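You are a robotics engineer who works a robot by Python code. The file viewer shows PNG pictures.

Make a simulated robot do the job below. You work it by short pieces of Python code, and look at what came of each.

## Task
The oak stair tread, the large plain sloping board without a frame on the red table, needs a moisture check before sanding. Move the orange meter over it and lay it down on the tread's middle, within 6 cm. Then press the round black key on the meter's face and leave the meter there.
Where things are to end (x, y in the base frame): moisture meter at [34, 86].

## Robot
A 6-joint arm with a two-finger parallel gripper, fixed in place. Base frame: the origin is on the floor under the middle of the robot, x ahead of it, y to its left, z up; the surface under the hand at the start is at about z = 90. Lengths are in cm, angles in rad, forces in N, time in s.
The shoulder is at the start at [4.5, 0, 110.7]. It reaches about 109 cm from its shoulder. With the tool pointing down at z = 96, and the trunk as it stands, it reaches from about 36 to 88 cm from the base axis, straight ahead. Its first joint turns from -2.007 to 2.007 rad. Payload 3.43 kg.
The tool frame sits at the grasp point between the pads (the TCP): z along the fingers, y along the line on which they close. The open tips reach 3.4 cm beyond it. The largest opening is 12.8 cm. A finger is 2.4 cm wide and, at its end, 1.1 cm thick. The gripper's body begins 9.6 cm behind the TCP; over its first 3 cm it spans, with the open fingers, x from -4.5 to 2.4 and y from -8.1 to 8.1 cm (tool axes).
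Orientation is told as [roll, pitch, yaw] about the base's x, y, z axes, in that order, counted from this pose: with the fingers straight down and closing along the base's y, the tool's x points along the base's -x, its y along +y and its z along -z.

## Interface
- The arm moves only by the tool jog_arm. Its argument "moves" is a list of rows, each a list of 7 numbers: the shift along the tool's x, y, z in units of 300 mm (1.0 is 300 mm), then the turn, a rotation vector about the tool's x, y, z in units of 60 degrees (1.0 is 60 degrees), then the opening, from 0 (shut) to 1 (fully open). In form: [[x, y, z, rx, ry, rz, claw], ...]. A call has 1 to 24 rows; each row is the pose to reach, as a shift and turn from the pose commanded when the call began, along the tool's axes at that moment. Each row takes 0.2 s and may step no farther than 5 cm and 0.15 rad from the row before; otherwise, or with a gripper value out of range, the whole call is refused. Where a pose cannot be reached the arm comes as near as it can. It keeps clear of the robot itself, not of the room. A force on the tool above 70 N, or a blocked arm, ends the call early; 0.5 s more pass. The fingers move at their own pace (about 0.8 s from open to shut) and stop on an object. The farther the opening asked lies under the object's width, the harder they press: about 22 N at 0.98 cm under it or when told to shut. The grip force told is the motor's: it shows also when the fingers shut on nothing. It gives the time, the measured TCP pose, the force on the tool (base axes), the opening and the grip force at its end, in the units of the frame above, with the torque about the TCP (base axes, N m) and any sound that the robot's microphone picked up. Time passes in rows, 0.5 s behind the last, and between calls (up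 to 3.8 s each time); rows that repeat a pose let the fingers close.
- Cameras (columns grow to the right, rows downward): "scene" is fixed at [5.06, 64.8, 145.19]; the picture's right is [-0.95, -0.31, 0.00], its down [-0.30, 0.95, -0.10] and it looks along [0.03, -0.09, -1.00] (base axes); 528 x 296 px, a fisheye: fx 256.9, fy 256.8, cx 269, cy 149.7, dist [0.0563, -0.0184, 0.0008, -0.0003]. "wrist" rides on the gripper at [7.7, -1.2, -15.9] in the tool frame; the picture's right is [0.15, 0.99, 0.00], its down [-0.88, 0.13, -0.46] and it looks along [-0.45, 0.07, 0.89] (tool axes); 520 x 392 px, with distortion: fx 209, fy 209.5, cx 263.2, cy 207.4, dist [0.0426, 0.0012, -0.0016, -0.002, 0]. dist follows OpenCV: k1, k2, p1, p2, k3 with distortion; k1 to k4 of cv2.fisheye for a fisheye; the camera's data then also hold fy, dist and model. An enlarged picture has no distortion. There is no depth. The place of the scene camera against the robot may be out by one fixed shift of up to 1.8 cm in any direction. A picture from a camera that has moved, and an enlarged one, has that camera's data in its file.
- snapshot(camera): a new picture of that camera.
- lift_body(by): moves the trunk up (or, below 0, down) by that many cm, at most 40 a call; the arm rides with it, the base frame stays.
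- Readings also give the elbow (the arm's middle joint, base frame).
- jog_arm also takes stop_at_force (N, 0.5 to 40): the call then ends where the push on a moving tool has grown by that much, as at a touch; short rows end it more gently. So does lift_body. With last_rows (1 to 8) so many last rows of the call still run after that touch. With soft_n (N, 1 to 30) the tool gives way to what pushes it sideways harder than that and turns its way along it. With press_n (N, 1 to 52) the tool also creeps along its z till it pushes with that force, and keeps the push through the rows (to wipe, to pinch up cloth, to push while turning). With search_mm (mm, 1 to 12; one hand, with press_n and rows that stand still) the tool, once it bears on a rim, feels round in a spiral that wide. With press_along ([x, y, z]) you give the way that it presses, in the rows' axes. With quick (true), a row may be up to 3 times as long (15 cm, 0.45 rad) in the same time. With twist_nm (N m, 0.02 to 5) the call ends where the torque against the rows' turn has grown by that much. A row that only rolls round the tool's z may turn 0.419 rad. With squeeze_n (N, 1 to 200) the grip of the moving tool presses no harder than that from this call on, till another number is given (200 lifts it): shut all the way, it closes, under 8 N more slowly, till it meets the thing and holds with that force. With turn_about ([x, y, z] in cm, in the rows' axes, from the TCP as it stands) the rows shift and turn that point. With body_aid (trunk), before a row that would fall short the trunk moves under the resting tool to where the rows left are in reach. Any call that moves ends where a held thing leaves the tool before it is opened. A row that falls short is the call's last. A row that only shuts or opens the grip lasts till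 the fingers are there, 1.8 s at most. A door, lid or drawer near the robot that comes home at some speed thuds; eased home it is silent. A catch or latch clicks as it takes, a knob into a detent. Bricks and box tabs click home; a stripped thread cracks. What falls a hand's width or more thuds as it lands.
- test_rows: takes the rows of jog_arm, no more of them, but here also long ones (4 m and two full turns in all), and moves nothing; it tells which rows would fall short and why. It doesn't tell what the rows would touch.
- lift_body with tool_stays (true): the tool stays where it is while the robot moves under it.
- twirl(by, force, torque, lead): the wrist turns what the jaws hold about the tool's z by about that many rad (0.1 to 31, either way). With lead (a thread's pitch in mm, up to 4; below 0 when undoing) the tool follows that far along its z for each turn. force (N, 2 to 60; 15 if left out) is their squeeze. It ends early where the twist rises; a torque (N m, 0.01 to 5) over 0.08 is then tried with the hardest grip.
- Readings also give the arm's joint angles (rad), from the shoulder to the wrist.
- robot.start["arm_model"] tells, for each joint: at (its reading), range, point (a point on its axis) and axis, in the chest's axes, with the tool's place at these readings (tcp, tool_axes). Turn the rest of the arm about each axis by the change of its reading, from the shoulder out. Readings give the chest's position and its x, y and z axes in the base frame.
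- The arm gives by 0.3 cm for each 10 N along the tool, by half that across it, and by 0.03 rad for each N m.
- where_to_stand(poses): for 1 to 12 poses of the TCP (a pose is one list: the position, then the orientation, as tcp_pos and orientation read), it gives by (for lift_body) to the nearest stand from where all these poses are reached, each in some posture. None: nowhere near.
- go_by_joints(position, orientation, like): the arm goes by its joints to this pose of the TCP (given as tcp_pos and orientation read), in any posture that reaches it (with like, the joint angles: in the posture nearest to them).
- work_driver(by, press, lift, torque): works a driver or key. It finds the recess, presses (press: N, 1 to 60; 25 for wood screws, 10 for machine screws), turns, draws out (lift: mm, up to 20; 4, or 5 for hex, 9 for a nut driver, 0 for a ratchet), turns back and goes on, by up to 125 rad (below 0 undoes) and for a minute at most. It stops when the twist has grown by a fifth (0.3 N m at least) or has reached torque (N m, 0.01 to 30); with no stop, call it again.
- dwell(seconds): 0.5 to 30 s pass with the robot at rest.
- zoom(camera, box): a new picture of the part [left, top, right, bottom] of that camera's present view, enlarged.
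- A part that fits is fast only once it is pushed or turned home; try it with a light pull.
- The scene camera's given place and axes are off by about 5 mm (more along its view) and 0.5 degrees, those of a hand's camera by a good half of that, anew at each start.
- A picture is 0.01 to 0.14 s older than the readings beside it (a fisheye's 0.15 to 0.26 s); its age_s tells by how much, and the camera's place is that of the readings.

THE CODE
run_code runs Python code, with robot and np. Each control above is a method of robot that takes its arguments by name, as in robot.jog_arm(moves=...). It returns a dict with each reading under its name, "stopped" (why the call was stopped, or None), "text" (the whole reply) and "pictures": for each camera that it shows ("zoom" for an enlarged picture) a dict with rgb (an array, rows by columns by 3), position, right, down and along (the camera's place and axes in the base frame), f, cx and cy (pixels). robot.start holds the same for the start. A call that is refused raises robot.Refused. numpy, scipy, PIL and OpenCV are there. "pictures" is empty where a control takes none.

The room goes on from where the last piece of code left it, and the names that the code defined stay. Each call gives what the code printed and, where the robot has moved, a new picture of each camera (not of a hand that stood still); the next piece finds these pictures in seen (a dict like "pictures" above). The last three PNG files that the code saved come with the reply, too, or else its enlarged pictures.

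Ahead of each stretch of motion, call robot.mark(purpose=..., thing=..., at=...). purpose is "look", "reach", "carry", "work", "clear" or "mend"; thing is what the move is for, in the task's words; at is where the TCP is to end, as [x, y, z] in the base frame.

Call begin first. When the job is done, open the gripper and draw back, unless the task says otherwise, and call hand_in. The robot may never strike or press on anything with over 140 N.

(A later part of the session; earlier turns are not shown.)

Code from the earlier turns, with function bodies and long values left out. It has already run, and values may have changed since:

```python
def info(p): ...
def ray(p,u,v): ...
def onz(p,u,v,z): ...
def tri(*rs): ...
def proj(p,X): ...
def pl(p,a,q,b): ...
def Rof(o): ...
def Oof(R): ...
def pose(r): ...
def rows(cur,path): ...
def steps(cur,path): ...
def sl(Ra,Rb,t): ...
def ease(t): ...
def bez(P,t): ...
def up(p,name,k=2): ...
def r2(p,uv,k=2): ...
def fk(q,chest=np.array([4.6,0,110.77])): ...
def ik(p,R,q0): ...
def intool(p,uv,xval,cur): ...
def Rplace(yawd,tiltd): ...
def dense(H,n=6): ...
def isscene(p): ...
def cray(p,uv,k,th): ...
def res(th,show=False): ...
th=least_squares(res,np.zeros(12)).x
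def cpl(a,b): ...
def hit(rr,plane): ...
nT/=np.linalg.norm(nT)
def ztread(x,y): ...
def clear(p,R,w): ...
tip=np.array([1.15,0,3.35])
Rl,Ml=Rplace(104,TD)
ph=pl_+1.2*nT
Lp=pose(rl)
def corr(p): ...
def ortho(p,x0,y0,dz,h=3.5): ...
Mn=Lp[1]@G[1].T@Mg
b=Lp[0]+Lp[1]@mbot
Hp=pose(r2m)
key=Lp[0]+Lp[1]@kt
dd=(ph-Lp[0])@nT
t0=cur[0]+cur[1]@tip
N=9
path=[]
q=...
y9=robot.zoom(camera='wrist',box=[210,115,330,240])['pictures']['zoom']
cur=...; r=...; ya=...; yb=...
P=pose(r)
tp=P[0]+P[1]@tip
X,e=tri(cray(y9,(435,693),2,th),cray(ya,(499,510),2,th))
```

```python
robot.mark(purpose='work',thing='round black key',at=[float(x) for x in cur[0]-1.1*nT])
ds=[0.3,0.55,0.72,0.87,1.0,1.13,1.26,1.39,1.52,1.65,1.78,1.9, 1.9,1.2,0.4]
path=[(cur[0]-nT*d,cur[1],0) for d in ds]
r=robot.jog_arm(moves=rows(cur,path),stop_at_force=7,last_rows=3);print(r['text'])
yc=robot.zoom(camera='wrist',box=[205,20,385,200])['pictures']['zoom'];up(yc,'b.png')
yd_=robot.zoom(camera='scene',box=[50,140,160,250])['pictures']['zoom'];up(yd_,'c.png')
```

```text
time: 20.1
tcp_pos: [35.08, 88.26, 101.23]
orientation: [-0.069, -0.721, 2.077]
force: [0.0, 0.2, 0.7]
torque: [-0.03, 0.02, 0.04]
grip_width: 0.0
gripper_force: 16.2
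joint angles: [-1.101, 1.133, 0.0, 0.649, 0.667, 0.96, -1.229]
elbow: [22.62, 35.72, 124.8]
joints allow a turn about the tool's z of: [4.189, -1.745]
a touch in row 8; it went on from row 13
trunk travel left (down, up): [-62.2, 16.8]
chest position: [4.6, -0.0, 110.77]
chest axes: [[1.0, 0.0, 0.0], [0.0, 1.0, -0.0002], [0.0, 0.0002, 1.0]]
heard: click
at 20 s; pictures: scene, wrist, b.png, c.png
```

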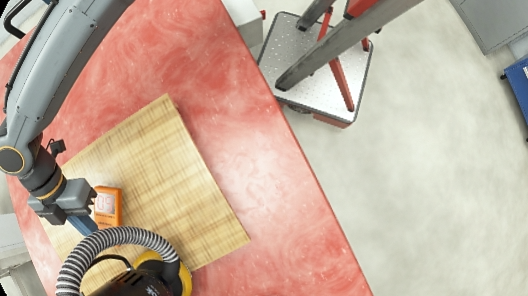

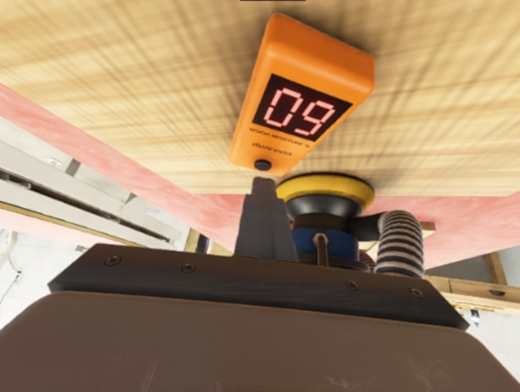

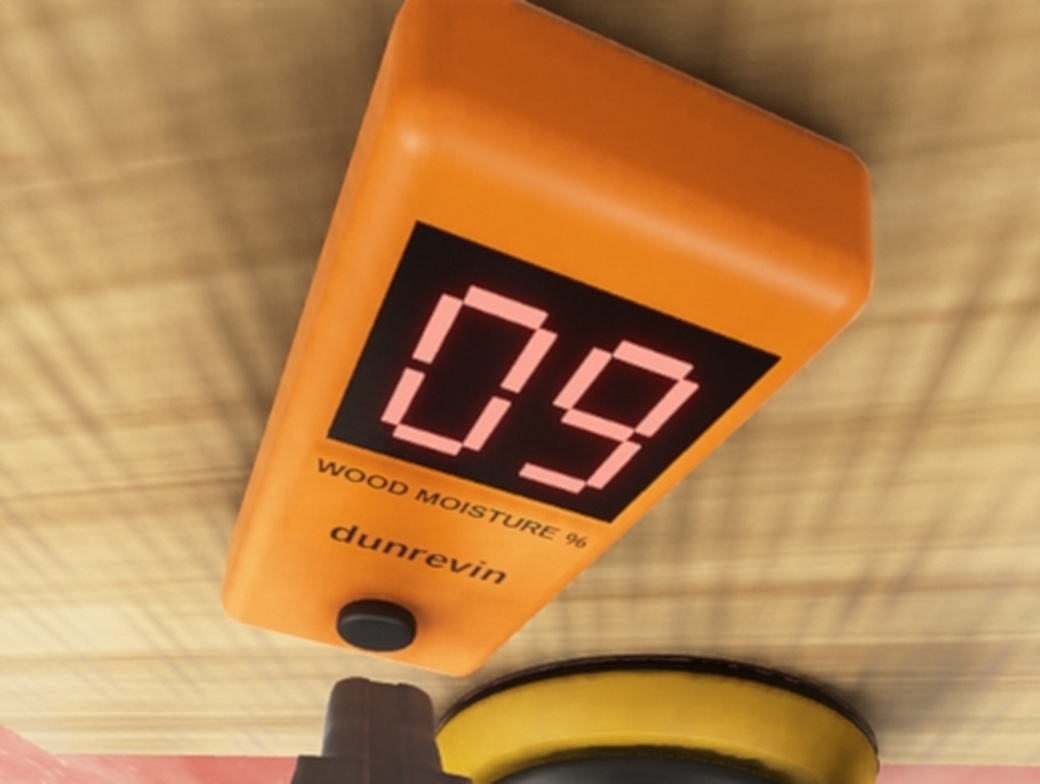

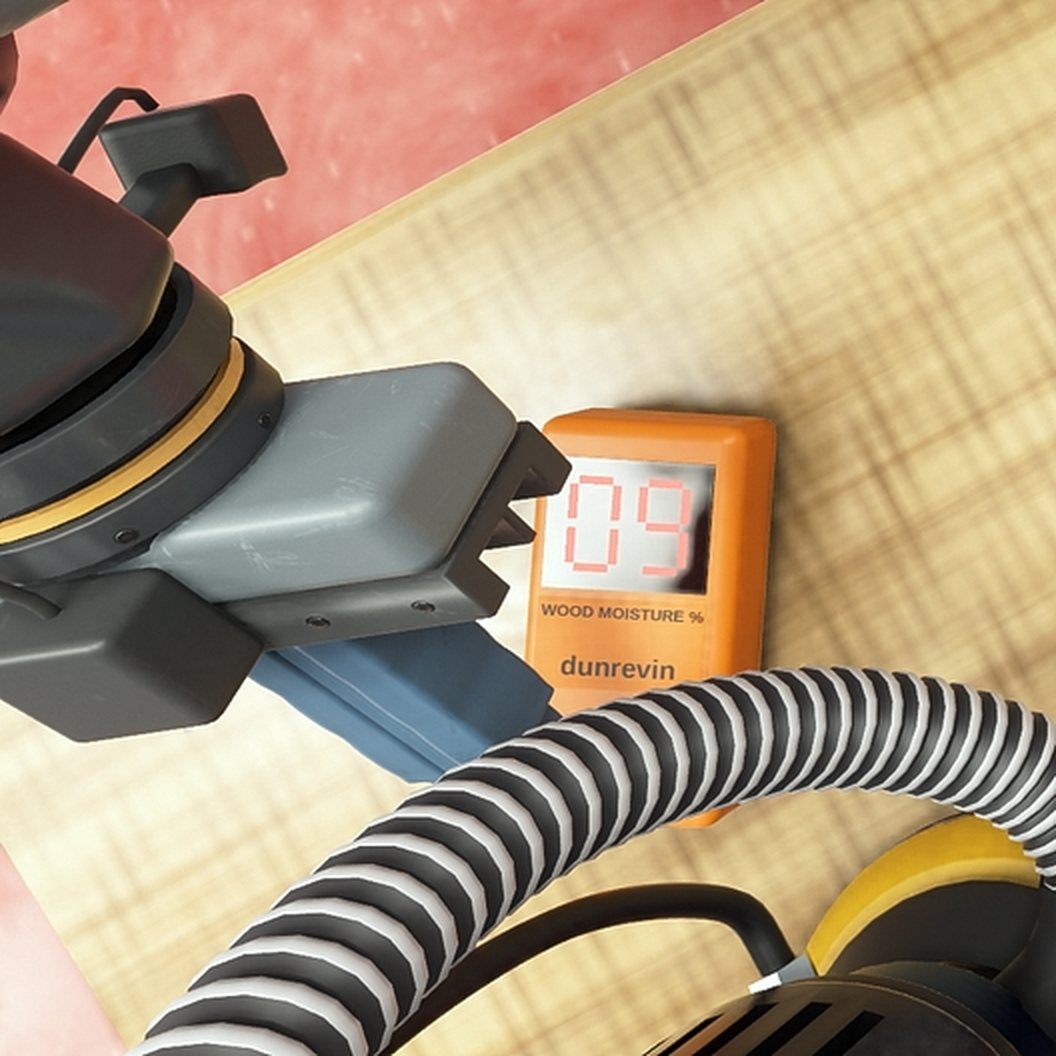

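```python
cur=pose(r);pe=np.array([42.,71.,113.]);Re,_=Rplace(106,38)
N=9;path=[]
for i in range(1,N+1):
    t=ease(i/N);g=float(np.clip((i-2)/5,0,1))
    path.append((bez([cur[0],cur[0]+[4,-8,5],pe],t),sl(cur[1],Re,t**1.5),g))
cl=[clear(p,R,12.8*g) for p,R,g in path];print(cl,steps(cur,path))
tx=robot.test_rows(moves=rows(cur,path))['text'];print(tx)
if min(cl)>3 and 'every row' in tx:
    robot.mark(purpose='clear',thing='moisture meter',at=[float(x) for x in pe])
    r=robot.jog_arm(moves=rows(cur,path));print(r['text'])
    ye=robot.zoom(camera='scene',box=[50,140,160,250])['pictures']['zoom'];up(ye,'c.png')
    print('meter centre',b,'off by',np.linalg.norm(b[:2]-[34,86]))
```

```text
[4.5, 5.3, 5.5, 6.2, 6.7, 7.8, 9.1, 10.7, 11.9] (np.float64(3.0490401336472406), 0.03977359278903524)
every row is in reach
time: 22.2
tcp_pos: [41.88, 70.92, 113.01]
orientation: [-0.069, -0.557, 1.894]
force: [0.1, -0.2, -0.3]
torque: [0.03, 0.01, -0.02]
grip_width: 12.78
gripper_force: 0.0
joint angles: [-0.967, 0.649, 0.0, 1.194, 0.489, 0.946, -1.127]
elbow: [20.91, 23.41, 141.64]
joints allow a turn about the tool's z of: [4.014, -1.745]
trunk travel left (down, up): [-62.2, 16.8]
chest position: [4.6, -0.0, 110.77]
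chest axes: [[1.0, 0.0, 0.0], [0.0, 1.0, -0.0002], [0.0, 0.0002, 1.0]]
meter centre [36.11 84.91 93.82] off by 2.376504284838621
at 22 s; pictures: scene, wrist, c.png
```

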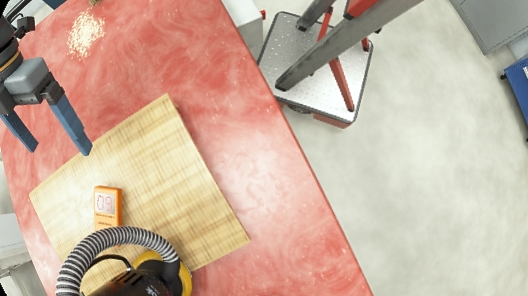

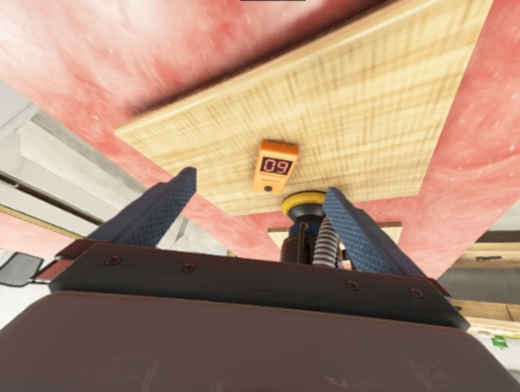

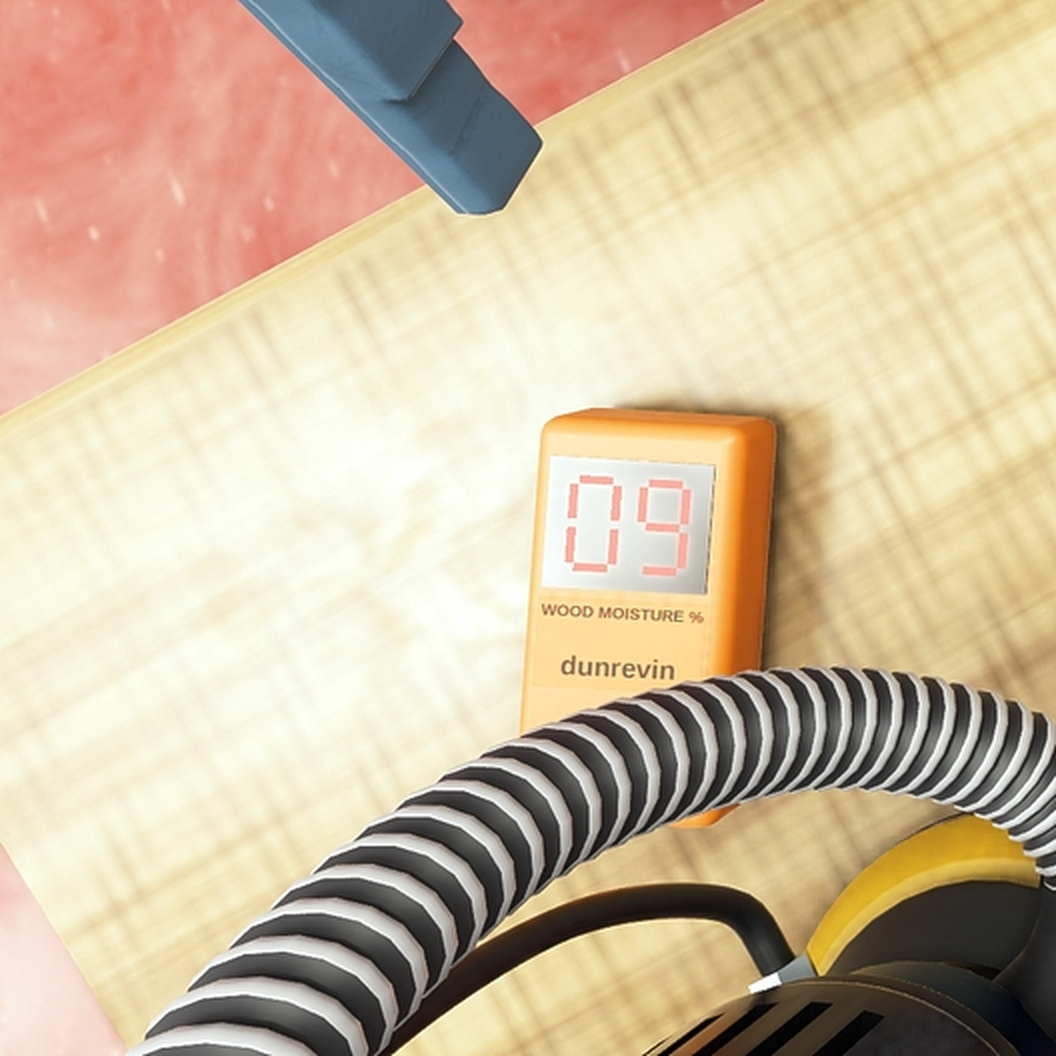

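Request:
hand_in()

```text
Handed in.
```

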